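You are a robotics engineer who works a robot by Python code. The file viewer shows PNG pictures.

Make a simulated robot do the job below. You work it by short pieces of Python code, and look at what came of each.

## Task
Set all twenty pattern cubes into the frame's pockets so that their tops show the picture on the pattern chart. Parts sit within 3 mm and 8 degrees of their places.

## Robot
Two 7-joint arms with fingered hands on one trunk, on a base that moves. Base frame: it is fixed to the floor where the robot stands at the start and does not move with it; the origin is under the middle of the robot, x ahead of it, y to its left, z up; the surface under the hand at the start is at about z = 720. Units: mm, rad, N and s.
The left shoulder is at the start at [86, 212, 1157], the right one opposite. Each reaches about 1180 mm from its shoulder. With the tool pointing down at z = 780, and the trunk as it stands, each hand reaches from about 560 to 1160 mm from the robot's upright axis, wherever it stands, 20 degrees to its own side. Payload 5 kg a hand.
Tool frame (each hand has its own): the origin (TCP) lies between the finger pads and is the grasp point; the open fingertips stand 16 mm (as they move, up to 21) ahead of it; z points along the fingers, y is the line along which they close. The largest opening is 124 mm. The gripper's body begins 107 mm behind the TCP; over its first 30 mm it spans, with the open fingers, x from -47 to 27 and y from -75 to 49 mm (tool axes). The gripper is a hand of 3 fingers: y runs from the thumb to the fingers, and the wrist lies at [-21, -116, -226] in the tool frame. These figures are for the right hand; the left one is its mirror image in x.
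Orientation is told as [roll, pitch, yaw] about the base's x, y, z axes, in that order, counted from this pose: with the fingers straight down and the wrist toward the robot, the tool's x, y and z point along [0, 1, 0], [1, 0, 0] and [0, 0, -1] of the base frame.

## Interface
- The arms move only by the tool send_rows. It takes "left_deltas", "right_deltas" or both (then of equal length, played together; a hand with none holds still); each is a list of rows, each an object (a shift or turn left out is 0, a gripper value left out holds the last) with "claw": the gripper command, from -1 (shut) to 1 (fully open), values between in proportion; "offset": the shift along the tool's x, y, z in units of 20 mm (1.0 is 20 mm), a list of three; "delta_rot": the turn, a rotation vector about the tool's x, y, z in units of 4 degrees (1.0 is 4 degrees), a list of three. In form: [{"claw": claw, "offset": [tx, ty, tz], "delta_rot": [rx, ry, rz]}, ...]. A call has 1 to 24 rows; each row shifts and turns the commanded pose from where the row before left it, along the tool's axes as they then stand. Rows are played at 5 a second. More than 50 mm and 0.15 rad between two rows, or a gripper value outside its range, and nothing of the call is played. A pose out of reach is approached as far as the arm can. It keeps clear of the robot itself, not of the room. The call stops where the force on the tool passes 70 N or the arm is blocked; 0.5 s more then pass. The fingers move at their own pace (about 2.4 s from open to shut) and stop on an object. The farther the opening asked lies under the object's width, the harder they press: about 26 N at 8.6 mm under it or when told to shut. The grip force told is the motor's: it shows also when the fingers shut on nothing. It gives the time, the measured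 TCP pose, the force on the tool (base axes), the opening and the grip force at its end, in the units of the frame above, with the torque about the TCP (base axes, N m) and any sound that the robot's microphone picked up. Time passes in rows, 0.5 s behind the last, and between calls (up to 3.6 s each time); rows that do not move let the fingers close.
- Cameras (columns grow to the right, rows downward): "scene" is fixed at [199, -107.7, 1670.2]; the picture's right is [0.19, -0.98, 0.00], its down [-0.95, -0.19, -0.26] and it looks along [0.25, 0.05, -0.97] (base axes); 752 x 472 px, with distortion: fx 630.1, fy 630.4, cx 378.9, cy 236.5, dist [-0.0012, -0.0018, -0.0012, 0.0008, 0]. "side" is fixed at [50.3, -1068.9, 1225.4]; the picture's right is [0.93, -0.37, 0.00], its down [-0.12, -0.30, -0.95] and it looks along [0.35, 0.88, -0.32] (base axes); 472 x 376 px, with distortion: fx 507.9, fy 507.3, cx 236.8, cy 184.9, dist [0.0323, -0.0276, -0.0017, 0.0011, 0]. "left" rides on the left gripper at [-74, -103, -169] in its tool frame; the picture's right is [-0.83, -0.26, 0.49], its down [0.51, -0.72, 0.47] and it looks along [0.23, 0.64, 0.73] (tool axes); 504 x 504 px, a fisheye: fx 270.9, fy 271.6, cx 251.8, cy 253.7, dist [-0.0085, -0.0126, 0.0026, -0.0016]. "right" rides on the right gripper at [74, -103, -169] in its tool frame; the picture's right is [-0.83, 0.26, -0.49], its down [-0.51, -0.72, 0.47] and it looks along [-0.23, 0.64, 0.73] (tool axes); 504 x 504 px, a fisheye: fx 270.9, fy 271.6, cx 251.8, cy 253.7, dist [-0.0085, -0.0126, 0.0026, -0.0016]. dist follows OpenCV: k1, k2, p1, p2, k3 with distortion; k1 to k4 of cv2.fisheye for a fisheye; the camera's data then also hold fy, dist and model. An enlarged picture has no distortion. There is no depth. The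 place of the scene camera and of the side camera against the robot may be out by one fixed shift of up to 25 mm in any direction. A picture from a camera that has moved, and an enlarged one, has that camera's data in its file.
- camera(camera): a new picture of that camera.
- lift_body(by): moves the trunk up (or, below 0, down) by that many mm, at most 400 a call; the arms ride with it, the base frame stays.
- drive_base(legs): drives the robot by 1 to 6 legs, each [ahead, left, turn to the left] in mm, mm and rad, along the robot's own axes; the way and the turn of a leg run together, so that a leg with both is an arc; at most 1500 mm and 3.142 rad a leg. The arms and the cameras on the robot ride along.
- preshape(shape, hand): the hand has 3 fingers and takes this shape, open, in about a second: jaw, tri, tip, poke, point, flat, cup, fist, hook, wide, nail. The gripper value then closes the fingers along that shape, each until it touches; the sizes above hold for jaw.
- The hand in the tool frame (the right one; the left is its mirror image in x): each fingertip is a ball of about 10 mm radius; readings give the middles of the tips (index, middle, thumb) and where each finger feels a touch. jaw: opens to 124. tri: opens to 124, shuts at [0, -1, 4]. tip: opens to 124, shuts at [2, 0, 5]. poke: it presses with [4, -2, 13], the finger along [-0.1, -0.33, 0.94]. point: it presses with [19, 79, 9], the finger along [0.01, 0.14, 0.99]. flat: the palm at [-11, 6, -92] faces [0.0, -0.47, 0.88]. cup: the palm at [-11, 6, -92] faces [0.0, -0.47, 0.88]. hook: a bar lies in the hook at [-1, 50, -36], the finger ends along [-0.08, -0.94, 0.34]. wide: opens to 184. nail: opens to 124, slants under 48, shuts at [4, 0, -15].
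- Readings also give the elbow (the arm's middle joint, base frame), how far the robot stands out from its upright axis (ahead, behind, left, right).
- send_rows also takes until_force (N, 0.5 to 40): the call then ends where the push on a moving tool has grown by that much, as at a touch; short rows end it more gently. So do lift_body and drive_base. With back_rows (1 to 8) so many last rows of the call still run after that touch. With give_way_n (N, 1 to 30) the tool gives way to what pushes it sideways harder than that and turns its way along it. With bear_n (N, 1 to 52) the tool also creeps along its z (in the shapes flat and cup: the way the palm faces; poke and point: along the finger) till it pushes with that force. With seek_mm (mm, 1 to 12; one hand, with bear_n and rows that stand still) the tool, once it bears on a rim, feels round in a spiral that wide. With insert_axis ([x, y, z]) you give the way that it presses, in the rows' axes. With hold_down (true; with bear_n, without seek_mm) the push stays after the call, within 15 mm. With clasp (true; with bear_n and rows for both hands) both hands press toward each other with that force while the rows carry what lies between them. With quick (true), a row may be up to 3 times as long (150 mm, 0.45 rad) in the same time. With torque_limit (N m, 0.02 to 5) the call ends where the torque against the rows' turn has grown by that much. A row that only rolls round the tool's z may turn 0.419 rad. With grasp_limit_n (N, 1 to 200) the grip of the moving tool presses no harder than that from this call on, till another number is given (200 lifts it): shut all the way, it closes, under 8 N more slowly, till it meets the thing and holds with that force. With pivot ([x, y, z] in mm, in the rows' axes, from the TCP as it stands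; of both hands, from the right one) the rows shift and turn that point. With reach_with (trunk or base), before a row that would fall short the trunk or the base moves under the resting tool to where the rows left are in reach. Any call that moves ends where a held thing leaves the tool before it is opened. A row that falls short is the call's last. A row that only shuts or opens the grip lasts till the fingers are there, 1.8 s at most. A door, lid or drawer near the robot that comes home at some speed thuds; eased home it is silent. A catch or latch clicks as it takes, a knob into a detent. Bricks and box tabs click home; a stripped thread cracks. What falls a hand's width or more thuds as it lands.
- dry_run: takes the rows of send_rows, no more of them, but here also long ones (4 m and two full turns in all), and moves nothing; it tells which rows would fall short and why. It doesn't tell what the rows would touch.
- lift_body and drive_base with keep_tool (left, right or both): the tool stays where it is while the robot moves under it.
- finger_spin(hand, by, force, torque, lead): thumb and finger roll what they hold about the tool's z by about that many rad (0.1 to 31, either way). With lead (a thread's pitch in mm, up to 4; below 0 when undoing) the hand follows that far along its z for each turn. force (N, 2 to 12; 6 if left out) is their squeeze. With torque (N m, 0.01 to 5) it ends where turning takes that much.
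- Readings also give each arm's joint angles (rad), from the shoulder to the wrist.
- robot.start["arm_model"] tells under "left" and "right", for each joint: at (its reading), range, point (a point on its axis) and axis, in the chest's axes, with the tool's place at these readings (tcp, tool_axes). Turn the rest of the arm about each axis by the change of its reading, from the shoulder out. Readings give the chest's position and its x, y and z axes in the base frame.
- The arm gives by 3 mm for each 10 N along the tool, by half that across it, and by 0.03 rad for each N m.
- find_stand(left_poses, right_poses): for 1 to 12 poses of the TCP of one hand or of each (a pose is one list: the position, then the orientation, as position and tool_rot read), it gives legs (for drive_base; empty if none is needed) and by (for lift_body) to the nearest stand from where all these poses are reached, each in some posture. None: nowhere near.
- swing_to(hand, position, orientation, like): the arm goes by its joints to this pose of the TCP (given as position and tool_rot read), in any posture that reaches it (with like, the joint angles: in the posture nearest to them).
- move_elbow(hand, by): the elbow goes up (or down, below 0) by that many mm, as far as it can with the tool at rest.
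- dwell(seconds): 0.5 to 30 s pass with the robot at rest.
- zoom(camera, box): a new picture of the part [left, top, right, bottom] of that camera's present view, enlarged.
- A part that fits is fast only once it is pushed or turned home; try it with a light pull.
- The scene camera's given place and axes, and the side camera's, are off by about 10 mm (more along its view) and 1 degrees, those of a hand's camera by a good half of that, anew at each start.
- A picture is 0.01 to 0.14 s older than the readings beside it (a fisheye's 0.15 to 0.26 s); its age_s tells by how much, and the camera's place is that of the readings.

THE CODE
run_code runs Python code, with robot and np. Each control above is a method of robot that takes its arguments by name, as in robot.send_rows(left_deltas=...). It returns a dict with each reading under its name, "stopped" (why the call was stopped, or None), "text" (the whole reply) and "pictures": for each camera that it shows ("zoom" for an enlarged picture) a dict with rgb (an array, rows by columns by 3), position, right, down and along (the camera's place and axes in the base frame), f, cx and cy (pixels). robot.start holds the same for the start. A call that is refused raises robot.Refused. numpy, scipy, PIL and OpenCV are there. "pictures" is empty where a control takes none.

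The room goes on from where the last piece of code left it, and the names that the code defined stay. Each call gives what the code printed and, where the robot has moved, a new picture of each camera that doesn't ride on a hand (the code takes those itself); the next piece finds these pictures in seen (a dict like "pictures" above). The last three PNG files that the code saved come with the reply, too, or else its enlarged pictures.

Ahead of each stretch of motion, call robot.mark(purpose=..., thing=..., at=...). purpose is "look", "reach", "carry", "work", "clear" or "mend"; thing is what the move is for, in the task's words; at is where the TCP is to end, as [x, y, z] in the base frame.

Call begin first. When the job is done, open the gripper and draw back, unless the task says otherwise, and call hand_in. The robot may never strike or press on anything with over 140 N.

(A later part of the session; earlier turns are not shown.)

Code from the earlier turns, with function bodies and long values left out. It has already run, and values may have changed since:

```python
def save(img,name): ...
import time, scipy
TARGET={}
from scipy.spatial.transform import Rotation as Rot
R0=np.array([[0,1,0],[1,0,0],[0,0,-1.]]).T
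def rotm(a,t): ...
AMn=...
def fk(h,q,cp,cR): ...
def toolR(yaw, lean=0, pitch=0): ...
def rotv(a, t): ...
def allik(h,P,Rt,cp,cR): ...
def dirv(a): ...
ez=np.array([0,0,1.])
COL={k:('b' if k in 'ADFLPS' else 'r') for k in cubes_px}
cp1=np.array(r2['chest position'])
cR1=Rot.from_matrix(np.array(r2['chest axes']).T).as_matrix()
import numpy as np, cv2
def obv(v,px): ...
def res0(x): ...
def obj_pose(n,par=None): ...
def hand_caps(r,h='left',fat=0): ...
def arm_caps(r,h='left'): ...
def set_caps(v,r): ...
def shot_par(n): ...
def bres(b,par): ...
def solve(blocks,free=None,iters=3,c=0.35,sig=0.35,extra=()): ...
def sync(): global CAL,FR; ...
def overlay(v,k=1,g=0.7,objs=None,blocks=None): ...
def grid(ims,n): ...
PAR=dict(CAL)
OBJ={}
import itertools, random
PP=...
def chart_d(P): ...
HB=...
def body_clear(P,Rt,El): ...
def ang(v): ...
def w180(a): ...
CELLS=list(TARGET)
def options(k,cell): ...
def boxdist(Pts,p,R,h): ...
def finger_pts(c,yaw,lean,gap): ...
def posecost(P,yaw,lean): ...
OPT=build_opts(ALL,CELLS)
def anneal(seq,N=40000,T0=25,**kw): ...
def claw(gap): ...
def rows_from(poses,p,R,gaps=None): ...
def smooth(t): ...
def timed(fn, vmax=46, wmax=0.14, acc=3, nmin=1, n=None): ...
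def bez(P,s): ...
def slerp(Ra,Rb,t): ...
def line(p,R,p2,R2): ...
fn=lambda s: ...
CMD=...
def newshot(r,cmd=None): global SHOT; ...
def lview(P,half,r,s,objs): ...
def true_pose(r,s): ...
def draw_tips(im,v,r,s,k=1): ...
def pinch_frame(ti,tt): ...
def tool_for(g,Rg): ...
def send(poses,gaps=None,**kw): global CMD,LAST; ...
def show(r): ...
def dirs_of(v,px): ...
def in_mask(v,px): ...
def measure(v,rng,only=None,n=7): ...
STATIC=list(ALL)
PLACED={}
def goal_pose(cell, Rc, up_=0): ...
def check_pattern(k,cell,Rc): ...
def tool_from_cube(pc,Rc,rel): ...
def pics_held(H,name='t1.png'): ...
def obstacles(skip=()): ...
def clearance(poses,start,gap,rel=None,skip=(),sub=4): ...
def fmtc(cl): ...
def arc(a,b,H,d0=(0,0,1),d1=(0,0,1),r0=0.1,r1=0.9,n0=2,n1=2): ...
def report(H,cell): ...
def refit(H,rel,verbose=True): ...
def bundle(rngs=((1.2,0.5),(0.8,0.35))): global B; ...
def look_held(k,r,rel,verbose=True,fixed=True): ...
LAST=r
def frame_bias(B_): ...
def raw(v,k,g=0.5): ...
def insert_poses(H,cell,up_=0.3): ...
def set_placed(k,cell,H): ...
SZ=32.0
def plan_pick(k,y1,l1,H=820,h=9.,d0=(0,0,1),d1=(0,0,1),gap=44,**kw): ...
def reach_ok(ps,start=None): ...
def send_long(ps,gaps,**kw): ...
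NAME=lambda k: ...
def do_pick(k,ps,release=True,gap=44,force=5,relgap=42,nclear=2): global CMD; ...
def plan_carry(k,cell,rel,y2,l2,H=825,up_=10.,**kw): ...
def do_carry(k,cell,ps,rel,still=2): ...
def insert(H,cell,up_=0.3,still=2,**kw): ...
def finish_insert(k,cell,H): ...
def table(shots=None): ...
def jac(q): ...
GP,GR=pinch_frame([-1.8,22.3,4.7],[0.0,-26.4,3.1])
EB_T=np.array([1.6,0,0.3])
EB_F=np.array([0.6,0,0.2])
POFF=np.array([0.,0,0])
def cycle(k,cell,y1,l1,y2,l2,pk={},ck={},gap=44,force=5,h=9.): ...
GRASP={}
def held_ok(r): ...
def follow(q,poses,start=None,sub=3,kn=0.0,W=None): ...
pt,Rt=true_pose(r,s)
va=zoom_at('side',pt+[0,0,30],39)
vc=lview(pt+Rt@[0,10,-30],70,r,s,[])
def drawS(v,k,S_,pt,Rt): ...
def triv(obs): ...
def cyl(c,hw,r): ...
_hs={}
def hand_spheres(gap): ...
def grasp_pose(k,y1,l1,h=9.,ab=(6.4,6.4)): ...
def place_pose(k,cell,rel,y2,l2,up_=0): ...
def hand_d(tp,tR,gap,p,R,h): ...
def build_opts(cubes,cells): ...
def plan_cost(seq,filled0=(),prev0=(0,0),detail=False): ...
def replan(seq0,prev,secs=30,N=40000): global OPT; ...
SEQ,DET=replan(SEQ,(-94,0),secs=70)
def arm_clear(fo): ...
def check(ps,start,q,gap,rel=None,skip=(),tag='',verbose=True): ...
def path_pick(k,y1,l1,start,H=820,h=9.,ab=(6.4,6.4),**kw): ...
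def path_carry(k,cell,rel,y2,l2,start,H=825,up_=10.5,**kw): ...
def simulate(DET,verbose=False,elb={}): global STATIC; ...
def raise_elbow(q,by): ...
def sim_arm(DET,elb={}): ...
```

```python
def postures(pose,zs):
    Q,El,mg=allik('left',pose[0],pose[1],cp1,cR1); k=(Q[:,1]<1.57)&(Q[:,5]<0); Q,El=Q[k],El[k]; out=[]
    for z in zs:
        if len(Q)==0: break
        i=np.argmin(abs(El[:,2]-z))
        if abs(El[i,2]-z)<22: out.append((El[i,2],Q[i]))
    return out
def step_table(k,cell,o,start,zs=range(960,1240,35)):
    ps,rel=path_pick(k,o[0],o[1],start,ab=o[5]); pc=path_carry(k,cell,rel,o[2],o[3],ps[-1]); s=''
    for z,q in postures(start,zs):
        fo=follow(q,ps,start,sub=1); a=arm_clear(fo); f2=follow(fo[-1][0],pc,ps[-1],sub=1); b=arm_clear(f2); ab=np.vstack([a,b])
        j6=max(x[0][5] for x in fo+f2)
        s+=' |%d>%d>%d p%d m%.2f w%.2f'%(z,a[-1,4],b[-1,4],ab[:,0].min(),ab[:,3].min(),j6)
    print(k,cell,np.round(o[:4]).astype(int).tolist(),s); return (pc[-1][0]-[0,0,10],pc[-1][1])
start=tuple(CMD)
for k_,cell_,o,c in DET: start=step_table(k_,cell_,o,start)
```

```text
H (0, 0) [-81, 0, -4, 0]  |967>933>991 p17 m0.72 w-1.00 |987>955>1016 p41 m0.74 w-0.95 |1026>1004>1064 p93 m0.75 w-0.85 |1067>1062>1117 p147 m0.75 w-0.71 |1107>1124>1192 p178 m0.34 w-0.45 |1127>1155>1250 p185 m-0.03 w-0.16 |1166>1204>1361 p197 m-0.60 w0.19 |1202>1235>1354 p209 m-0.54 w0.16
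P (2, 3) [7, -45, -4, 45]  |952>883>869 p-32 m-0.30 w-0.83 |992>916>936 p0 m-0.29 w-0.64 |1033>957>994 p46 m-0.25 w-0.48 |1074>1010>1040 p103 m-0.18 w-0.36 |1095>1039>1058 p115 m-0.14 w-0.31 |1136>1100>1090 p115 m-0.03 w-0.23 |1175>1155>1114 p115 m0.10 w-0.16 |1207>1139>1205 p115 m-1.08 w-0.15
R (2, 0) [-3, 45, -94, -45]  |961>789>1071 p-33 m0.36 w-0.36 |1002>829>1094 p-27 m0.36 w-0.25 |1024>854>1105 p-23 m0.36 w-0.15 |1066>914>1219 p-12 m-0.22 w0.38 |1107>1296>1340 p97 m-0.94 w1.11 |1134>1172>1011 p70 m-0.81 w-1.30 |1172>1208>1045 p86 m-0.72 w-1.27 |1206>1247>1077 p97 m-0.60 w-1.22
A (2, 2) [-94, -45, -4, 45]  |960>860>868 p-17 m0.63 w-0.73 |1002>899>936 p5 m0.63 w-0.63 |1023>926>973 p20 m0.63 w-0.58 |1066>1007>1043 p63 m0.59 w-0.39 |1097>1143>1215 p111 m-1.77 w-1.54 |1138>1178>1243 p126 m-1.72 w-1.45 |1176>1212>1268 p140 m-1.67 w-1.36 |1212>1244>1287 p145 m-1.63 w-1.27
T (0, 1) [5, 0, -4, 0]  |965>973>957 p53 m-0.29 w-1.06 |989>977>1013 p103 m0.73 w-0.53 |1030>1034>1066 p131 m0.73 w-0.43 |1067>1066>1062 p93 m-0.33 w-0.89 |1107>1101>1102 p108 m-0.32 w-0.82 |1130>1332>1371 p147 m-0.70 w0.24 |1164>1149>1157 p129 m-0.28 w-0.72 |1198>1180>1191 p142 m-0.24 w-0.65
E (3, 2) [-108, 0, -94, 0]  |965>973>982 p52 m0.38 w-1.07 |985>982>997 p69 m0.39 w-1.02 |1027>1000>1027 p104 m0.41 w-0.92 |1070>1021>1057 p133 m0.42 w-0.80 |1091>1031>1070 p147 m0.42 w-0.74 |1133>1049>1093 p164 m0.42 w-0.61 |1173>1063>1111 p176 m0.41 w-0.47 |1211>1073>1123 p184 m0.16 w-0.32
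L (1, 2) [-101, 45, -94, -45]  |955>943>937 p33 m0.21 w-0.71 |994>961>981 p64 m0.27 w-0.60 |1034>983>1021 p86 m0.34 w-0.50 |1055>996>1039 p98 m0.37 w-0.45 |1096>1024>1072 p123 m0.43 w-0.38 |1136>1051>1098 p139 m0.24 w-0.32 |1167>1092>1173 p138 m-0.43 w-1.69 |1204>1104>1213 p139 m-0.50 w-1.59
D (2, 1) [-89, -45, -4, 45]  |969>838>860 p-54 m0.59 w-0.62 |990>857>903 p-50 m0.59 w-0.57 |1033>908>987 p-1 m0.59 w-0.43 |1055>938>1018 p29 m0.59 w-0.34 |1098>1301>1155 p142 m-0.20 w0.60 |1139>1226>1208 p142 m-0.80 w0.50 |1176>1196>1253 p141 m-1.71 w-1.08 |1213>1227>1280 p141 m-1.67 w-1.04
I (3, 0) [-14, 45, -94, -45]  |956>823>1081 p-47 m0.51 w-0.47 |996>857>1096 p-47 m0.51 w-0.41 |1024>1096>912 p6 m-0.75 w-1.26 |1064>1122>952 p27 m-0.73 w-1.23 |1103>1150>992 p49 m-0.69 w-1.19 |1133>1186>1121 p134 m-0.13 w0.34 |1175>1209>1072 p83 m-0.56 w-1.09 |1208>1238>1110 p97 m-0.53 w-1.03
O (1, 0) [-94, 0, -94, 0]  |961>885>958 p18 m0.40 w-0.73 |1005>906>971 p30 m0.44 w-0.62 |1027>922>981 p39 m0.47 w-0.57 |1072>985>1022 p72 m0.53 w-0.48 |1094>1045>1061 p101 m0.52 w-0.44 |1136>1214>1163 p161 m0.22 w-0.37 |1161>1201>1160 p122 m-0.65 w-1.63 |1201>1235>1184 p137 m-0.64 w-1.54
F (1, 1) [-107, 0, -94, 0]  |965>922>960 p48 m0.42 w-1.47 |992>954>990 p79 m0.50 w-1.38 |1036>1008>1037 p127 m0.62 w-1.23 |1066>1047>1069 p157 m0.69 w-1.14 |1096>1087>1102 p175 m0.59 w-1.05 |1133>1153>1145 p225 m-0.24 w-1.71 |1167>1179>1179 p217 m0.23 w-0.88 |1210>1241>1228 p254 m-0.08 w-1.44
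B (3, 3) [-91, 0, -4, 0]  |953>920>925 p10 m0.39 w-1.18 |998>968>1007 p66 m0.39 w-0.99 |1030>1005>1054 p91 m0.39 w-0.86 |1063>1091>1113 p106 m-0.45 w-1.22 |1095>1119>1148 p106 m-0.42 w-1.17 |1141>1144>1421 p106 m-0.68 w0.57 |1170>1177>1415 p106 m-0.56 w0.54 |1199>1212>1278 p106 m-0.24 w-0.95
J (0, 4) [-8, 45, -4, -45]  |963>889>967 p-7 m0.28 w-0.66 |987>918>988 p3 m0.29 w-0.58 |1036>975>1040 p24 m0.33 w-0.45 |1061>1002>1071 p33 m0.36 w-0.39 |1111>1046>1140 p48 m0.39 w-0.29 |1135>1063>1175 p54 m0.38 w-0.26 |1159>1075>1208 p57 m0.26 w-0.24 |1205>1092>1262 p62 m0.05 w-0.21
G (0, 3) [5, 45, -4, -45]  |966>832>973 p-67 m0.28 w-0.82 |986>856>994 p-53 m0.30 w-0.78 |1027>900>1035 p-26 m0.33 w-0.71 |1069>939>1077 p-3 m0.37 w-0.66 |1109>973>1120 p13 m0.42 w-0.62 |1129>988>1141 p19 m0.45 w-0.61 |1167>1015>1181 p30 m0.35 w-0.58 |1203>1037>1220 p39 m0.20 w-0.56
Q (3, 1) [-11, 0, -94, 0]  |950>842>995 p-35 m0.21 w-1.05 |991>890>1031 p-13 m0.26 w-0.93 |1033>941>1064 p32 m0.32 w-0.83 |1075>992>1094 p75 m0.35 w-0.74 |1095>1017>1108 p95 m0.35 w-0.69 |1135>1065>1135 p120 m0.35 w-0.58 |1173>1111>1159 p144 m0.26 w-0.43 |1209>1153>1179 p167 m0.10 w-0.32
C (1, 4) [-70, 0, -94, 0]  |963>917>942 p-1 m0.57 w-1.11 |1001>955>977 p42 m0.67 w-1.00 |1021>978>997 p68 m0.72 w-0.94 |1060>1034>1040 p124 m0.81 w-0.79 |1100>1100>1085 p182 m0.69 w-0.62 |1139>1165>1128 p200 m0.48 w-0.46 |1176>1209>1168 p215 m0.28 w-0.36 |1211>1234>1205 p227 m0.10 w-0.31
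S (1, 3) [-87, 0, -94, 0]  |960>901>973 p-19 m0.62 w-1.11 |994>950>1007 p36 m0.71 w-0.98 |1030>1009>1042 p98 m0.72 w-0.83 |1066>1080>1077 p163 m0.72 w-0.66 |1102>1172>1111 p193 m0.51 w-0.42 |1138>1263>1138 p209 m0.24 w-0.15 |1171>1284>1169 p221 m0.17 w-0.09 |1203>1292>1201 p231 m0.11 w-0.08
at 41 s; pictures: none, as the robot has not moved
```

```python
mL=AMn['left']; LO,HI=mL['rng'].T
def fkb(Q):
    N=len(Q); R=np.tile(cR1,(N,1,1)); t=np.tile(cp1,(N,1)); pts=np.zeros((N,7,3)); axs=np.zeros((N,7,3))
    for i in range(7):
        p=R@mL['pt'][i]+t; pts[:,i]=p; axs[:,i]=R@mL['ax'][i]
        R=R@rotv(mL['ax'][i],Q[:,i]-mL['at'][i]); t=p-R@mL['pt'][i]
    return R@mL['tcp']+t,R@mL['R'],pts,axs
def yl_of(R):
    Rg=R@GR; y=ang(Rg[:,1]); xh=dirv(y+90); return y,np.degrees(np.arctan2(-Rg[:,2]@xh,-Rg[2,2]))
def pathb(a,b,X,s):
    # X: (N,8) H0,H1,bulge x,yaw from,yaw to,lean from,lean to,yaw bulge ; s (M,)
    (p0,Ra),(p1,Rb)=a,b; N=len(X); s=np.asarray(s)[None,:]
    c0=np.c_[np.tile(p0[:2],(N,1)),X[:,0]]; c1=np.c_[np.tile(p1[:2],(N,1)),X[:,1]]
    w=[(1-s)**5,5*s*(1-s)**4+10*s**2*(1-s)**3,10*s**3*(1-s)**2+5*s**4*(1-s),s**5]
    P=w[0][...,None]*p0+w[1][...,None]*c0[:,None]+w[2][...,None]*c1[:,None]+w[3][...,None]*p1
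    bump=(4*s*(1-s))**3; P[...,0]+=X[:,2:3]*bump
    def win(u,v): t=np.clip((s-u[:,None])/(v-u)[:,None],0,1); return .5*t+.5*t*t*(3-2*t)
    y0,l0=yl_of(Ra); y1,l1=yl_of(Rb); wy=win(X[:,3],X[:,4]); wl=win(X[:,5],X[:,6])
    Y=np.radians(y0+(y1-y0)*wy+X[:,7:8]*bump); L=np.radians(l0+(l1-l0)*wl)
    e0=Rot.from_matrix((toolR(y0,l0)@GR.T).T@Ra).as_rotvec(); e1=Rot.from_matrix((toolR(y1,l1)@GR.T).T@Rb).as_rotvec()
    u=smooth((s[0]-.1)/.8)[:,None]; E=Rot.from_rotvec(e0*(1-u)+e1*u).as_matrix()
    R=rotv(ez,Y)@R0@rotv(np.array([0,1.,0]),-L)@GR.T@E[None]
    return P,R
RADA=np.r_[[58,55,62,78,75,52,50,55,62],np.full(4,62)]; TT=np.linspace(0,1,9)[None,:,None]; TU=np.array([.4,.55,.7,.85])[None,:,None]; PP2=PP[::2] if len(PP)>80 else PP
def simb(a,b,X,Q0,M=36):
    s=np.linspace(0,1,M+1); P,R=pathb(a,b,X,s); Q=np.array(Q0,float); N=len(X)
    dp=np.full(N,999.); dc=dp.copy(); mg=dp.copy(); w6=-dp; jl=np.zeros(N)
    for j in range(M+1):
        Qp=Q.copy()
        for it in range(2):
            p,Rc,pts,axs=fkb(Q); D=R[:,j]@np.swapaxes(Rc,1,2); er=0.5*np.stack([D[:,2,1]-D[:,1,2],D[:,0,2]-D[:,2,0],D[:,1,0]-D[:,0,1]],1)
            e=np.c_[(P[:,j]-p)/1000,er]; Jt=np.concatenate([np.cross(axs,p[:,None]-pts)/1000,axs],2)
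            Q=Q+(Jt@np.linalg.solve(np.swapaxes(Jt,1,2)@Jt+1e-6*np.eye(6),e[...,None]))[...,0]
        jl+=abs(Q-Qp).max(1); mg=np.minimum(mg,np.minimum(Q-LO,HI-Q).min(1)); w6=np.maximum(w6,Q[:,5])
        if j%2==0:
            C=np.concatenate([pts[:,5:6]*(1-TT)+pts[:,3:4]*TT,pts[:,1:2]*(1-TU)+pts[:,3:4]*TU,p[:,None]+HB[:4,:3]@np.swapaxes(Rc,1,2)],1); rad=np.r_[RADA,HB[:4,3]]
            d2=(C**2).sum(-1)[...,None]-2*C@PP2.T+(PP2**2).sum(-1)
            dp=np.minimum(dp,(np.sqrt(d2.min(-1))-rad).min(1)); dc=np.minimum(dc,(chart_d(C.reshape(-1,3)).reshape(N,-1)-rad).min(1))
    dP=np.linalg.norm(np.diff(P,axis=1),axis=2)/46; tr=np.einsum('nmij,nmij->nm',R[:,1:],R[:,:-1]); dR=np.arccos(np.clip((tr-1)/2,-1,1))/0.14
    return dict(Q=Q,el=fkb(Q)[2][:,3,2],dp=dp,dc=dc,mg=mg,w6=w6,rows=np.maximum(dP,dR).sum(1),jl=jl)
X0=np.array([822,822,0,.1,.9,.1,.9,0.])
def randX(N,rng):
    X=np.tile(X0,(N,1)); k=rng.random((N,1))**.7
    Xr=np.c_[rng.uniform(822,940,N),rng.uniform(822,940,N),rng.uniform(-50,70,N),rng.uniform(.1,.55,N),rng.uniform(.45,.9,N),rng.uniform(.1,.55,N),rng.uniform(.45,.9,N),rng.uniform(-20,20,N)]
    X[1:]=(X+(Xr-X)*k)[1:]; X[:,4]=np.maximum(X[:,4],X[:,3]+.3); X[:,6]=np.maximum(X[:,6],X[:,5]+.3); return X
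def pen(o): return 0.5*np.maximum(0,45-o['dp'])+50*(o['dp']<25)+0.3*np.maximum(0,25-o['dc'])+50*(o['dc']<8)+40*np.maximum(0,.3-o['mg'])+50*(o['mg']<.12)+40*np.maximum(0,o['w6']+.3)+50*(o['w6']>-.15)
def legs_of(DET,start):
    L=[]
    for k,cell,o,c in DET:
        tp,tR,rel,_=grasp_pose(k,o[0],o[1],ab=o[5]); g=(tp-EB_T,tR); tp,tR=place_pose(k,cell,rel,o[2],o[3],10.5); h=(tp-EB_F,tR)
        L+=[('pick '+k,start,g),('carry '+k,g,h)]; start=(h[0]-[0,0,10],h[1])
    return L
def dp_paths(L,q0,N=50,ELB=12,seed=0,verbose=True):
    rng=np.random.default_rng(seed); states=[(0,np.array(q0,float),[])]
    for name,a,b in L:
        st=list(states); c0,q_,h0=min(states,key=lambda x:x[0])
        for z,q in postures(a,range(960,1260,25)): st.append((c0+ELB+abs(z-fkb(q_[None])[2][0,3,2])/50,q,h0+[('elbow',round(z))]))
        els=fkb(np.array([x[1] for x in st]))[2][:,3,2]; keep={}
        for x,z in zip(st,els):
            kk=int(z//20)
            if kk not in keep or x[0]<keep[kk][0]: keep[kk]=x
        st=list(keep.values()); X=np.vstack([randX(N,rng) for _ in st]); Q0=np.repeat([x[1] for x in st],N,0)
        o=simb(a,b,X,Q0); cost=np.repeat([x[0] for x in st],N)+pen(o)+o['rows']*.5+o['jl']*.3; keep={}
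        for i in np.argsort(cost):
            kk=int(o['el'][i]//20)
            if kk not in keep and cost[i]<cost.min()+40 and o['mg'][i]>0: keep[kk]=(cost[i],o['Q'][i],st[i//N][2]+[(name,X[i],{f:round(float(o[f][i]),2) for f in ('el','dp','dc','mg','w6','rows')})])
        states=list(keep.values())
    bestp=min(states,key=lambda x:x[0])
    if verbose:
        print('cost',bestp[0])
        for h in bestp[2]: print(h if h[0]=='elbow' else (h[0],h[1].round(2).tolist(),h[2]))
    return bestp
t0=time.time(); BP=dp_paths(legs_of(DET,tuple(CMD)),LAST['left_joint angles'],N=40); print(time.time()-t0)
```

```text
cost 375.34038446033685
('pick H', [822.0, 822.0, 0.0, 0.1, 0.9, 0.1, 0.9, 0.0], {'el': 1002.74, 'dp': 91.8, 'dc': 151.68, 'mg': 0.76, 'w6': -0.88, 'rows': 9.38})
('carry H', [822.0, 822.0, 0.0, 0.1, 0.9, 0.1, 0.9, 0.0], {'el': 1060.58, 'dp': 91.8, 'dc': 151.63, 'mg': 0.75, 'w6': -0.86, 'rows': 13.32})
('elbow', 1213)
('pick P', [837.57, 926.19, 35.97, 0.5, 0.8, 0.17, 0.8, 2.07], {'el': 1220.03, 'dp': 203.8, 'dc': 236.2, 'mg': 0.2, 'w6': -0.51, 'rows': 12.74})
('carry P', [828.22, 850.24, 59.71, 0.42, 0.72, 0.24, 0.72, -8.64], {'el': 1093.6, 'dp': 114.1, 'dc': 250.33, 'mg': 0.15, 'w6': -0.17, 'rows': 15.0})
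('pick R', [889.06, 834.52, 5.27, 0.46, 0.76, 0.34, 0.76, 13.56], {'el': 968.75, 'dp': 9.5, 'dc': 267.45, 'mg': 0.3, 'w6': -0.22, 'rows': 11.72})
('elbow', 999)
('carry R', [833.27, 835.93, 27.45, 0.36, 0.68, 0.27, 0.85, 10.88], {'el': 1116.11, 'dp': 25.14, 'dc': 265.1, 'mg': 0.22, 'w6': -0.39, 'rows': 21.38})
('pick A', [876.59, 895.15, -19.28, 0.43, 0.82, 0.46, 0.76, 3.84], {'el': 1088.38, 'dp': 93.76, 'dc': 170.17, 'mg': 0.29, 'w6': -0.21, 'rows': 10.79})
('carry A', [832.08, 830.88, 3.81, 0.11, 0.87, 0.15, 0.86, 0.51], {'el': 1078.17, 'dp': 94.07, 'dc': 169.93, 'mg': 0.66, 'w6': -0.21, 'rows': 17.49})
('pick T', [822.0, 822.0, 0.0, 0.1, 0.9, 0.1, 0.9, 0.0], {'el': 1112.54, 'dp': 139.65, 'dc': 108.95, 'mg': 0.73, 'w6': -0.31, 'rows': 7.09})
('carry T', [822.0, 822.0, 0.0, 0.1, 0.9, 0.1, 0.9, 0.0], {'el': 1134.18, 'dp': 168.0, 'dc': 108.9, 'mg': 0.7, 'w6': -0.76, 'rows': 4.92})
('pick E', [822.0, 822.0, 0.0, 0.1, 0.9, 0.1, 0.9, 0.0], {'el': 1046.99, 'dp': 163.15, 'dc': 77.51, 'mg': 0.42, 'w6': -0.62, 'rows': 14.93})
('carry E', [822.0, 822.0, 0.0, 0.1, 0.9, 0.1, 0.9, 0.0], {'el': 1090.22, 'dp': 143.62, 'dc': 77.45, 'mg': 0.42, 'w6': -1.03, 'rows': 13.15})
('pick L', [822.0, 822.0, 0.0, 0.1, 0.9, 0.1, 0.9, 0.0], {'el': 1017.64, 'dp': 118.88, 'dc': 11.73, 'mg': 0.42, 'w6': -1.06, 'rows': 9.79})
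('carry L', [822.0, 822.0, 0.0, 0.1, 0.9, 0.1, 0.9, 0.0], {'el': 1062.76, 'dp': 92.19, 'dc': 11.62, 'mg': 0.42, 'w6': -0.4, 'rows': 12.41})
('pick D', [915.31, 856.48, 36.24, 0.23, 0.53, 0.34, 0.74, 14.62], {'el': 962.87, 'dp': 51.98, 'dc': 173.4, 'mg': 0.56, 'w6': -0.39, 'rows': 13.39})
('carry D', [845.35, 850.78, -9.15, 0.22, 0.89, 0.12, 0.84, -3.69], {'el': 1060.55, 'dp': 52.03, 'dc': 173.24, 'mg': 0.71, 'w6': -0.43, 'rows': 17.88})
('pick I', [860.99, 867.63, 45.69, 0.21, 0.73, 0.21, 0.69, -14.25], {'el': 957.09, 'dp': 45.89, 'dc': 146.54, 'mg': 0.69, 'w6': -0.42, 'rows': 15.14})
('carry I', [823.9, 827.87, 10.35, 0.18, 0.82, 0.17, 0.9, -1.92], {'el': 1116.32, 'dp': 45.96, 'dc': 146.36, 'mg': 0.4, 'w6': -0.4, 'rows': 17.08})
('pick O', [864.99, 829.14, -17.81, 0.3, 0.87, 0.11, 0.84, 6.32], {'el': 1097.02, 'dp': 92.85, 'dc': 242.93, 'mg': 0.37, 'w6': -0.4, 'rows': 9.15})
('carry O', [822.0, 822.0, 0.0, 0.1, 0.9, 0.1, 0.9, 0.0], {'el': 1094.08, 'dp': 120.39, 'dc': 242.86, 'mg': 0.62, 'w6': -0.78, 'rows': 8.61})
('pick F', [822.0, 822.0, 0.0, 0.1, 0.9, 0.1, 0.9, 0.0], {'el': 1078.28, 'dp': 171.34, 'dc': 130.97, 'mg': 0.61, 'w6': -1.07, 'rows': 8.3})
('carry F', [822.0, 822.0, 0.0, 0.1, 0.9, 0.1, 0.9, 0.0], {'el': 1094.48, 'dp': 171.37, 'dc': 130.91, 'mg': 0.64, 'w6': -1.07, 'rows': 7.21})
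('pick B', [822.27, 846.17, -14.04, 0.13, 0.79, 0.23, 0.81, 2.81], {'el': 1079.8, 'dp': 169.03, 'dc': 95.39, 'mg': 0.64, 'w6': -0.88, 'rows': 9.43})
('carry B', [822.0, 822.0, 0.0, 0.1, 0.9, 0.1, 0.9, 0.0], {'el': 1148.41, 'dp': 104.81, 'dc': 95.3, 'mg': 0.39, 'w6': -0.53, 'rows': 11.96})
('pick J', [828.11, 845.47, 16.01, 0.13, 0.86, 0.1, 0.81, -2.39], {'el': 1059.49, 'dp': 53.12, 'dc': 217.62, 'mg': 0.39, 'w6': -0.27, 'rows': 7.76})
('carry J', [860.59, 868.7, -3.59, 0.27, 0.85, 0.13, 0.88, -5.11], {'el': 1182.34, 'dp': 53.21, 'dc': 135.74, 'mg': 0.36, 'w6': -0.27, 'rows': 13.56})
('pick G', [874.48, 855.73, -33.05, 0.4, 0.82, 0.11, 0.75, 13.66], {'el': 1030.83, 'dp': 36.26, 'dc': 130.57, 'mg': 0.35, 'w6': -0.57, 'rows': 14.58})
('carry G', [875.66, 826.18, -35.74, 0.17, 0.75, 0.13, 0.83, 9.02], {'el': 1195.53, 'dp': 36.4, 'dc': 136.45, 'mg': 0.3, 'w6': -0.57, 'rows': 13.73})
('pick Q', [822.0, 822.0, 0.0, 0.1, 0.9, 0.1, 0.9, 0.0], {'el': 1129.23, 'dp': 153.81, 'dc': 131.38, 'mg': 0.29, 'w6': -1.28, 'rows': 9.33})
('carry Q', [853.34, 837.3, 22.4, 0.18, 0.88, 0.11, 0.81, 2.77], {'el': 1150.18, 'dp': 151.8, 'dc': 286.97, 'mg': 0.33, 'w6': -0.48, 'rows': 12.81})
('pick C', [849.7, 849.24, -26.77, 0.38, 0.68, 0.2, 0.63, 10.1], {'el': 1159.33, 'dp': 161.2, 'dc': 93.58, 'mg': 0.34, 'w6': -0.4, 'rows': 12.05})
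('carry C', [837.05, 856.09, 49.96, 0.36, 0.7, 0.35, 0.87, -18.05], {'el': 1118.66, 'dp': 192.11, 'dc': 93.48, 'mg': 0.51, 'w6': -0.47, 'rows': 8.99})
('pick S', [822.0, 822.0, 0.0, 0.1, 0.9, 0.1, 0.9, 0.0], {'el': 1206.25, 'dp': 186.98, 'dc': 175.62, 'mg': 0.41, 'w6': -0.32, 'rows': 11.06})
('carry S', [822.0, 822.0, 0.0, 0.1, 0.9, 0.1, 0.9, 0.0], {'el': 1119.15, 'dp': 197.38, 'dc': 205.98, 'mg': 0.41, 'w6': -0.32, 'rows': 11.86})
6.0849609375
at 41 s; pictures: none, as the robot has not moved
```

```python
for k_,y1,ls in (('P',7,(-45,-38,-33,45,38)),('R',-3,(45,38,33,-45,-38)),('G',5,(45,38,-45,-38)),('L',-101,(45,38,-45))):
    for l1 in ls:
        tp,tR,rel_,_=grasp_pose(k_,y1,l1); s=''
        for z,q in postures((tp,tR),range(940,1280,35)):
            o=simb((tp,tR),(tp+[0,0,.01],tR),np.array([[tp[2],tp[2],0,.1,.9,.1,.9,0]]),q[None],M=1); s+=' |%d p%d c%d m%.2f'%(z,o['dp'][0],o['dc'][0],o['mg'][0])
        print(k_,l1,s)
Rf=rotm([0,0,1],PAR['frame'][3]/1000)
for l2 in (45,52,57,-45,-52):
    S_=hand_spheres(31); Rg=toolR(0,l2); tp,tR=tool_for(np.zeros(3),Rg); C=tp+S_[:,:3]@tR.T; low=C[:,2]-S_[:,3]
    print(l2,[(a,low[abs(C[:,1])>a].min().round(1)) for a in (0,25,45,70,100,150)])
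```

```text
P -45  |1118 p205 c250 m0.02 |1158 p243 c250 m0.12 |1177 p259 c250 m0.16 |1213 p289 c250 m0.26 |1260 p313 c250 m0.14
P -38  |1092 p177 c258 m0.03 |1114 p196 c258 m0.08 |1156 p235 c258 m0.17 |1177 p251 c258 m0.21 |1215 p273 c258 m0.31 |1250 p294 c258 m0.22
P -33  |1058 p145 c263 m0.02 |1081 p164 c263 m0.06 |1125 p204 c263 m0.15 |1147 p223 c263 m0.19 |1189 p245 c263 m0.29 |1228 p268 c263 m0.30 |1246 p279 c263 m0.26
P 45  |932 p-33 c280 m0.35 |977 p-20 c280 m0.35 |1000 p-12 c280 m0.35 |1045 p4 c280 m0.35 |1090 p21 c280 m0.35 |1112 p27 c280 m0.30 |1154 p40 c280 m0.11 |1174 p47 c280 m0.02
P 38  |937 p-20 c285 m0.33 |983 p-5 c285 m0.33 |1007 p2 c285 m0.33 |1053 p20 c285 m0.33 |1077 p29 c285 m0.33 |1122 p47 c285 m0.33 |1144 p56 c285 m0.33 |1187 p71 c285 m0.18 |1225 p84 c285 m0.03
R 45  |931 p-10 c264 m0.46 |975 p9 c264 m0.46 |1021 p34 c264 m0.46 |1043 p46 c264 m0.46 |1088 p72 c264 m0.38 |1110 p85 c264 m0.29 |1152 p108 c264 m0.12 |1172 p118 c264 m0.03 |1243 p156 c264 m0.03
R 38  |939 p10 c270 m0.45 |984 p32 c270 m0.45 |1007 p44 c270 m0.45 |1054 p68 c270 m0.45 |1077 p81 c270 m0.45 |1122 p107 c270 m0.45 |1144 p120 c270 m0.37 |1186 p142 c270 m0.21 |1224 p161 c270 m0.04
R 33  |944 p22 c274 m0.45 |967 p37 c274 m0.45 |1013 p60 c274 m0.45 |1037 p72 c274 m0.45 |1084 p97 c274 m0.45 |1107 p110 c274 m0.45 |1152 p136 c274 m0.40 |1194 p159 c274 m0.28 |1214 p169 c274 m0.23 |1251 p188 c274 m0.08
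R -45  |1090 p227 c266 m0.02 |1109 p245 c266 m0.06 |1145 p274 c266 m0.15 |1180 p303 c266 m0.14 |1226 p340 c266 m0.05 |1240 p351 c266 m0.02
R -38  |1047 p177 c271 m0.01 |1088 p213 c271 m0.08 |1108 p231 c271 m0.12 |1147 p264 c271 m0.20 |1184 p295 c271 m0.21 |1218 p323 c271 m0.15 |1249 p346 c271 m0.09
G 45  |937 p-4 c177 m0.63 |980 p17 c177 m0.63 |1002 p25 c177 m0.63 |1045 p43 c177 m0.63 |1088 p60 c177 m0.55 |1109 p69 c177 m0.44 |1150 p85 c177 m0.20 |1169 p92 c177 m0.08
G 38  |944 p7 c182 m0.62 |965 p19 c182 m0.62 |1010 p41 c182 m0.62 |1054 p59 c182 m0.62 |1076 p68 c182 m0.62 |1120 p85 c182 m0.51 |1141 p93 c182 m0.43 |1181 p109 c182 m0.27 |1218 p125 c182 m0.12 |1235 p133 c182 m0.01
G -45  |1016 p114 c153 m0.04 |1054 p150 c153 m0.09 |1073 p166 c153 m0.12 |1109 p200 c153 m0.18 |1144 p234 c153 m0.26 |1177 p262 c153 m0.34 |1221 p301 c153 m0.18 |1256 p333 c153 m0.04
G -38  |934 p22 c161 m0.02 |971 p61 c161 m0.05 |1010 p102 c161 m0.09 |1049 p140 c161 m0.14 |1089 p175 c161 m0.20 |1108 p193 c161 m0.24 |1145 p227 c161 m0.31 |1180 p258 c161 m0.38 |1213 p285 c161 m0.28 |1255 p322 c161 m0.12
L 45  |939 p51 c15 m0.21 |973 p75 c15 m0.31 |1010 p110 c15 m0.40 |1049 p146 c15 m0.28 |1076 p171 c15 m0.09
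L 38  |942 p36 c41 m0.32 |974 p65 c41 m0.42 |1009 p100 c41 m0.50 |1044 p135 c41 m0.45 |1079 p166 c41 m0.25 |1112 p196 c41 m0.05
L -45  |932 p-7 c263 m0.51 |977 p16 c263 m0.51 |1000 p29 c263 m0.51 |1046 p54 c263 m0.51 |1069 p67 c263 m0.51 |1114 p89 c263 m0.51 |1158 p107 c263 m0.37 |1178 p117 c263 m0.30 |1218 p135 c263 m0.18 |1253 p153 c263 m0.06
45 [(0, np.float64(-11.2)), (25, np.float64(3.6)), (45, np.float64(3.6)), (70, np.float64(39.5)), (100, np.float64(50.9)), (150, np.float64(87.3))]
52 [(0, np.float64(-10.6)), (25, np.float64(-1.9)), (45, np.float64(-1.9)), (70, np.float64(30.1)), (100, np.float64(34.9)), (150, np.float64(49.7))]
57 [(0, np.float64(-10.2)), (25, np.float64(-5.9)), (45, np.float64(-5.9)), (70, np.float64(15.1)), (100, np.float64(25.8)), (150, np.float64(35.5))]
-45 [(0, np.float64(-11.2)), (25, np.float64(7.6)), (45, np.float64(22.3)), (70, np.float64(35.6)), (100, np.float64(35.6)), (150, np.float64(35.6))]
-52 [(0, np.float64(-10.7)), (25, np.float64(4.4)), (45, np.float64(13.9)), (70, np.float64(13.9)), (100, np.float64(13.9)), (150, np.float64(13.9))]
at 41 s; pictures: none, as the robot has not moved
```

```python
HB[0,3]=23; _hs.clear()
LEAN={('P',-45):-38,('R',45):39,('G',45):40,('L',45):40,('I',45):42}
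_options0=options
def options(k,cell):
    out=[]
    for y1,l1,y2,l2,c in _options0(k,cell):
        if (k,l1) in LEAN: l1=LEAN[(k,l1)]; l2=l1-90*np.sign(l1)
        if k=='R' and y2<-45: c+=RPEN
        if k=='P' and l1>0: c+=20
        out.append((y1,l1,y2,l2,c))
    return out
RPEN=0
cubes=[k for k in STATIC if len(k)==1]; cells=[c for c in CELLS if c not in PLACED]
OPT=build_opts(cubes,cells); kw=dict(filled0=tuple(PLACED),prev0=(-94,0))
t0=time.time(); CAND={}
while time.time()-t0<60:
    c,s_=anneal(random.choice(sorted(CAND.values())[:8]+[(0,SEQ)])[1],14000,T0=random.choice([8,15,30,50]),**kw); CAND[tuple(s_)]=(c,s_)
CL=sorted(CAND.values()); print(len(CL),[round(c) for c,_ in CL[:30]])
def desc(D): return ' '.join('%s%d%d%s'%(k,c[0],c[1],'!' if o[7][1]<0 else '')+('(%d,%d)'%(o[2],o[3]) if o[1] else '') for k,c,o,_ in D)
EV=[]; t0=time.time()
for c,s_ in CL[:40:3]:
    D=plan_cost(s_,detail=True,**kw); bp=dp_paths(legs_of(D,tuple(CMD)),LAST['left_joint angles'],N=30,verbose=False)
    EV.append((c+bp[0],c,D,bp)); print(round(c),round(bp[0]),sum(h[0]=='elbow' for h in bp[2]),desc(D))
```

```text
10 [177, 177, 177, 177, 177, 177, 177, 177, 177, 177]
177 277 2 H03 P23(-4,52) R00(-94,-51) A22(-4,45) B32 L12(-94,-50) D21(-4,45) G20(-4,-50) T01 O10 F11! E33! J04(-4,-45) Q14 I30(-94,-48) S13! C31!
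177 267 2 H03 P23(-4,52) R00(-94,-51) A22(-4,45) L12(-94,-50) E32 B33! D21(-4,45) G20(-4,-50) T01 I30(-94,-48) O10 F11! J04(-4,-45) Q14 C31! S13!
177 263 2 H03 P23(-4,52) R00(-94,-51) A22(-4,45) L12(-94,-50) E32 B33! T01 D21(-4,45) G20(-4,-50) I30(-94,-48) O10 F11! J04(-4,-45) Q31! C14 S13!
177 279 2 H00 P23(-4,52) R20(-94,-51) A22(-4,45) T01 E32 L12(-94,-50) D21(-4,45) I30(-94,-48) O10 F11! B33! J04(-4,-45) G03(-4,-50) Q31! C14 S13!
at 41 s; pictures: none, as the robot has not moved
```

```python
DET=min(EV,key=lambda x:x[0])[2]
for k_,cell_,o,c in DET: print(k_,cell_,np.round(o[:4]).astype(int).tolist(),o[5],tuple(map(float,o[7])))
BP=dp_paths(legs_of(DET,tuple(CMD)),LAST['left_joint angles'],N=120,ELB=8,verbose=False); print(BP[0])
for h in BP[2]: print(h if h[0]=='elbow' else (h[0],h[1][:3].round().tolist(),list(h[2].values())))
```

```text
H (0, 3) [-81, 0, -4, 0] None (9.0, 9.0)
P (2, 3) [7, -38, -4, 52] (6.4, 6.4) (9.0, 9.0)
R (0, 0) [-3, 39, -94, -51] (6.4, 6.4) (6.8, 9.0)
A (2, 2) [-94, -45, -4, 45] (6.4, 6.4) (9.0, 9.0)
L (1, 2) [-101, 40, -94, -50] (2, 9.5) (9.0, 2.2)
E (3, 2) [-108, 0, -94, 0] None (9.0, 9.0)
B (3, 3) [-91, 0, -4, 0] None (9.0, -9.5)
T (0, 1) [5, 0, -4, 0] None (9.0, 9.0)
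D (2, 1) [-89, -45, -4, 45] (6.4, 6.4) (9.0, 9.0)
G (2, 0) [5, 40, -4, -50] (6.4, 6.4) (9.0, 9.0)
I (3, 0) [-14, 42, -94, -48] (6.4, 6.4) (9.0, 9.0)
O (1, 0) [-94, 0, -94, 0] None (9.0, 9.0)
F (1, 1) [-107, 0, -94, 0] None (9.0, -9.9)
J (0, 4) [-8, 45, -4, -45] (6.4, 6.4) (9.0, 9.0)
Q (3, 1) [-11, 0, -94, 0] None (9.0, -9.9)
C (1, 4) [-70, 0, -94, 0] None (9.0, 9.0)
S (1, 3) [-87, 0, -94, 0] None (9.0, -9.9)
254.31373753036135
('elbow', 1107)
('pick H', [822.0, 822.0, 0.0], [1124.47, 152.6, 151.69, 0.66, -0.57, 9.38])
('carry H', [855.0, 872.0, 41.0], [1201.36, 178.92, 151.63, 0.36, -0.51, 12.82])
('pick P', [906.0, 868.0, 47.0], [1220.92, 172.84, 187.34, 0.3, -0.72, 11.69])
('carry P', [863.0, 876.0, 38.0], [1053.98, 113.67, 259.48, 0.22, -0.16, 16.0])
('pick R', [885.0, 916.0, 57.0], [988.77, 31.12, 258.37, 0.37, -0.25, 13.2])
('carry R', [905.0, 885.0, 60.0], [1047.69, 31.37, 188.93, 0.38, -0.3, 20.78])
('pick A', [854.0, 850.0, -30.0], [1048.94, 79.09, 170.06, 0.45, -0.29, 9.38])
('carry A', [822.0, 822.0, 0.0], [1062.4, 79.2, 169.93, 0.69, -0.29, 16.9])
('pick L', [822.0, 822.0, 0.0], [991.33, 85.31, 30.62, 0.42, -0.35, 13.36])
('carry L', [822.0, 822.0, 0.0], [1022.28, 85.35, 30.53, 0.42, -0.4, 12.41])
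('pick E', [825.0, 825.0, 2.0], [1018.13, 93.61, 77.51, 0.42, -0.39, 12.98])
('carry E', [822.0, 822.0, 0.0], [1052.76, 130.04, 77.45, 0.42, -1.15, 13.15])
('pick B', [822.0, 822.0, 0.0], [1015.61, 114.95, 95.35, 0.82, -1.04, 8.71])
('carry B', [822.0, 822.0, 0.0], [1062.47, 93.32, 95.3, 0.39, -0.83, 11.96])
('pick T', [822.0, 822.0, 0.0], [1030.46, 85.72, 108.95, 0.39, -1.07, 6.47])
('carry T', [822.0, 822.0, 0.0], [1062.61, 129.89, 108.9, 0.81, -0.9, 4.92])
('pick D', [827.0, 823.0, 4.0], [1022.72, 107.72, 172.9, 0.67, -0.59, 13.65])
('carry D', [839.0, 823.0, -14.0], [1081.27, 107.74, 172.83, 0.55, -0.39, 17.5])
('pick G', [854.0, 896.0, 66.0], [1029.24, 44.57, 182.7, 0.54, -0.32, 11.26])
('carry G', [822.0, 822.0, 0.0], [1170.94, 44.81, 182.41, 0.31, -0.66, 12.43])
('pick I', [829.0, 823.0, 12.0], [993.98, 80.96, 149.97, 0.31, -0.56, 14.78])
('carry I', [871.0, 856.0, 24.0], [1099.1, 80.99, 149.9, 0.41, -0.3, 21.19])
('pick O', [822.0, 822.0, 0.0], [1048.62, 91.44, 242.92, 0.39, -0.39, 8.34])
('carry O', [822.0, 822.0, 0.0], [1063.74, 102.99, 242.86, 0.67, -0.9, 8.61])
('pick F', [822.0, 822.0, 0.0], [1038.29, 151.61, 130.97, 0.67, -1.16, 8.3])
('carry F', [823.0, 822.0, 3.0], [1061.97, 151.6, 130.91, 0.71, -1.16, 7.23])
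('pick J', [830.0, 824.0, 1.0], [1035.02, 44.92, 217.57, 0.57, -0.32, 13.59])
('carry J', [822.0, 822.0, 0.0], [1117.61, 44.96, 135.65, 0.41, -0.32, 12.35])
('pick Q', [822.0, 822.0, 0.0], [1039.32, 108.42, 130.57, 0.41, -1.4, 8.51])
('carry Q', [822.0, 822.0, 0.0], [1115.3, 108.46, 286.97, 0.36, -0.64, 11.63])
('pick C', [822.0, 822.0, 0.0], [1120.55, 168.2, 93.53, 0.65, -0.57, 11.2])
('carry C', [822.0, 822.0, 0.0], [1098.15, 187.73, 93.48, 0.67, -0.57, 7.76])
('pick S', [822.0, 822.0, 0.0], [1143.5, 181.91, 175.62, 0.59, -0.5, 11.06])
('carry S', [822.0, 822.0, 0.0], [1100.78, 189.56, 205.97, 0.59, -0.5, 11.86])
at 41 s; pictures: none, as the robot has not moved
```

```python
def path_X(a,b,X,tail=False):
    s=np.linspace(0,1,1201); P,R=pathb(a,b,np.array(X)[None],s); P,R=P[0],R[0]
    ps=timed(lambda u:(P[int(round(u*1200))],R[int(round(u*1200))])); ps[-1]=(b[0].copy(),b[1].copy())
    if tail:
        p,Rr=ps[-1]; q=ps[-2][0]; ps=ps[:-1]+[(p+(q-p)*0.25,slerp(Rr,ps[-2][1],0.25)),(p,Rr)]
    return ps
def best_X(L,N=100,ELB=1000):
    bp=dp_paths(L[:6],LAST['left_joint angles'],N=N,ELB=ELB,verbose=False)
    print(' ahead:',[(h if h[0]=='elbow' else (h[0],)+tuple(h[2][f] for f in ('el','dp','mg','w6'))) for h in bp[2][:3]]); return bp[2][0][1]
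def safe(cl,a,lim_mid=7,n0=2,n1=2):
    assert min(x[0][0] for x in cl)>0.5 or min(x[0] for x in cl)[1]=='rim', 'hand touches'
    assert min(min(x[0][0],x[1][0]) for x in cl[n0:-n1])>lim_mid, 'near miss'
    assert a[:,0].min()>22 and a[:,1].min()>10 and a[:,2].min()>10 and a[:,3].min()>0.1,'arm'
def step_pick(release=True,gap=44,force=5,h=9.,X=None,go=True):
    k,cell,o,_=DET[0]; L=legs_of(DET,tuple(CMD)); tp,tR,rel,_=grasp_pose(k,o[0],o[1],h=h,ab=o[5]); b=(tp-EB_T,tR); L[0]=(L[0][0],L[0][1],b)
    if X is None: X=best_X(L)
    ps=path_X(tuple(CMD),b,X); cl,a,q=check(ps,tuple(CMD),LAST['left_joint angles'],gap,tag='pick '+k); safe(cl,a)
    if not go: return
    r=do_pick(k,ps,release=release,relgap=gap,gap=gap,force=force); assert held_ok(r),'no grip'
    GRASP[k]=look_held(k,r,rel); return GRASP[k]
def step_carry(up_=10.5,X=None,go=True):
    k,cell,o,_=DET[0]; rel=GRASP[k]['rel']; L=legs_of(DET,tuple(CMD))[1:]
    tp,tR=place_pose(k,cell,rel,o[2],o[3],up_); b=(tp-EB_F,tR); L[0]=(L[0][0],tuple(CMD),b)
    if X is None: X=best_X(L)
    ps=path_X(tuple(CMD),b,X,tail=True); cl,a,q=check(ps,tuple(CMD),LAST['left_joint angles'],31,rel,[k],tag='carry '+k); safe(cl,a,n1=3)
    if not go: return
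    return do_carry(k,cell,ps,rel)
def step_insert(H):
    global DET
    k,cell,o,_=DET[0]; ok,H2=finish_insert(k,cell,H)
    if ok: DET=DET[1:]; HOV[k]=H
    return ok,H2
HOV={}
robot.mark(purpose='clear',thing='pattern cube, set in its pocket',at=CMD[0].round().tolist())
r=send([tuple(CMD)],[44]); show(r)
robot.mark(purpose='reach',thing=NAME('H'),at=[455,-255,750])
r=robot.move_elbow(hand='left',by=80); LAST=r; show(r)
print(robot.dry_run(left_deltas=[dict(offset=[0,0,0])])['text'],CMD[0]+np.array(r['left_fingertips'])@CMD[1].T)
```

```text
t 42.3 pos [437.8 102.3 756.2] -cmd [ 0.9 -0.7  0. ] [ 4.6 -4.8  2.3] F [-0.1, -0.2, -0.4] gap 40.6 gf 0.0 tips [-0.7, 31.7, 6.4] [0.1, -33.0, 4.6] el [87.9, 463.6, 1025.5] chest [-226.7, -100.6, 1168.2] []
t 43.8 pos [437.8 102.5 756.1] -cmd [ 0.9 -0.5 -0.1] [ 4.6 -4.8  2.3] F [0.5, -0.8, 0.8] gap 40.9 gf 0.1 tips [-0.7, 31.7, 6.4] [0.1, -33.0, 4.6] el [112.4, 463.8, 1107.1] chest [-228.4, -101.0, 1170.0] []
every row is in reach
left fingertips at the last pose, as now bent (base frame): [[436.0, 70.0, 751.0], [449.0, 108.0, 814.0], [439.0, 135.0, 752.0]] [[435.685  71.173 750.509]
 [447.58  109.48  813.068]
 [437.726 135.87  750.847]]
at 44 s; pictures: scene, side
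```

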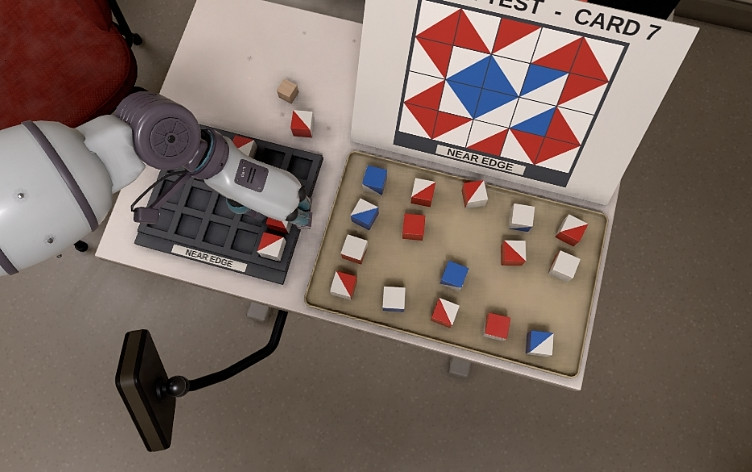

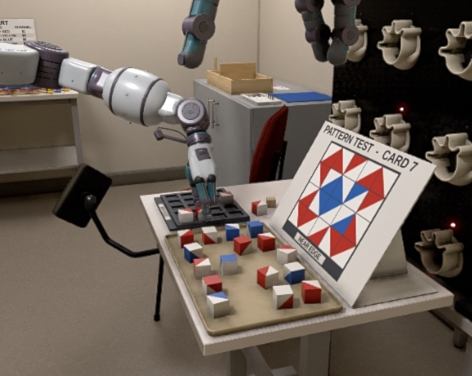

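```python
EB_T=np.array([1.5,0,0.3]); EB_F=np.array([1.0,-0.5,0.0])
G=step_pick(release=False); H=step_carry()
```

```text
ahead: [('pick H', 1122.63, 152.6, 0.66, -0.57), ('carry H', 1201.7, 178.99, 0.36, -0.51), ('pick P', 1213.41, 172.88, 0.29, -0.72)]
pick H 12 rows: 5N* 7N* 21N* 36N* 45F 46G 45G 43G 36H 20H 6H 5H
  pick H arm: panel 178 chart 181 table 150 joint margin 0.66 (end 0.66) elbow z 1112..1151 end 1122 [ 2.09  0.33 -1.9   1.47  1.82 -0.57 -0.4 ]
t 47.9 pos [ 457.  -255.7  749.9] -cmd [2.8 0.3 0.7] [-2.4 -4.7 -1.7] F [-0.6, -0.6, -0.6] gap 24.7 gf 5.2 tips [-1.7, 21.0, 5.8] [0.2, -27.1, 4.1] el [251.6, 231.5, 1125.3] chest [-228.5, -101.2, 1170.5] [('left_touch', [[-2.3, 13.4, 5.3], None, [-0.3, -18.9, 4.3]])]
shot 15 [-0.4 -0.3 -1.3  2.3 -0.4 -0.1] {'n': 132, 'med': 0.088, 'inl': 1.0} | held [('left', 36, 0.04, 0), ('side', 41, 0.07, 1), ('scene', 22, 0.12, 0)] sd [ 0.13  0.12  0.15 11.91  9.94  6.09]
 true-cmd [ 2.38 -0.01 -0.58] [-0.1 -5.1 -1.8]  in hand [-1.93 -3.22  9.43] change [-1.03 -0.94 -1.47] [-1.2 -0.7  0.5]
 ahead: [('carry H', 1202.41, 182.06, 0.36, -0.49), ('pick P', 1216.01, 172.39, 0.3, -0.72), ('carry P', 1047.45, 113.89, 0.22, -0.22)]
carry H 15 rows: 13ta/26D 30D/21D 34D/20D 42D/39C 51C/42C 57B/48B 63B/54B 66A/57A 68ch/60A 69ch/68T 66T/62T 45K*/29K* 23K*/13K* 16fr/8fr 12fr/4fr
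  carry H arm: panel 181 chart 189 table 165 joint margin 0.37 (end 0.37) elbow z 1132..1246 end 1200 [ 2.32  0.81 -2.2   1.73  0.88 -0.75  1.32]
t 51.4 pos [536.3 144.1 764.7] -cmd [ 1.5 -1.4  0.2] [ 0.  -4.8 -1.3] F [-0.1, 0.1, 0.5] gap 23.8 gf 4.8 tips [-1.7, 21.0, 5.8] [0.2, -27.1, 4.1] el [137.1, 444.1, 1188.4] chest [-227.8, -100.7, 1173.2] [('left_touch', [[-1.3, 13.4, 5.9], None, [0.9, -17.2, 4.1]])]
shot 16 [ 0.8  2.6 -0.3  0.6  1.6  0.2] {'n': 295, 'med': 0.133, 'inl': 0.89} | held [('left', 59, 0.07, 0), ('side', 72, 0.07, 9), ('scene', 36, 0.11, 0)] sd [0.13 0.13 0.14 7.3  9.11 9.95]
 true-cmd [ 2.25  1.15 -0.12] [ 0.7 -3.2 -1.1]  in hand [-2.04 -3.31  9.93] change [-0.12 -0.09  0.5 ] [ 1.7 -0.1 -0.4]
 cube - seat [1.2  1.55 9.86] deg [-0.   1.5  0.3]
at 51 s; pictures: scene, side, t1.png
```

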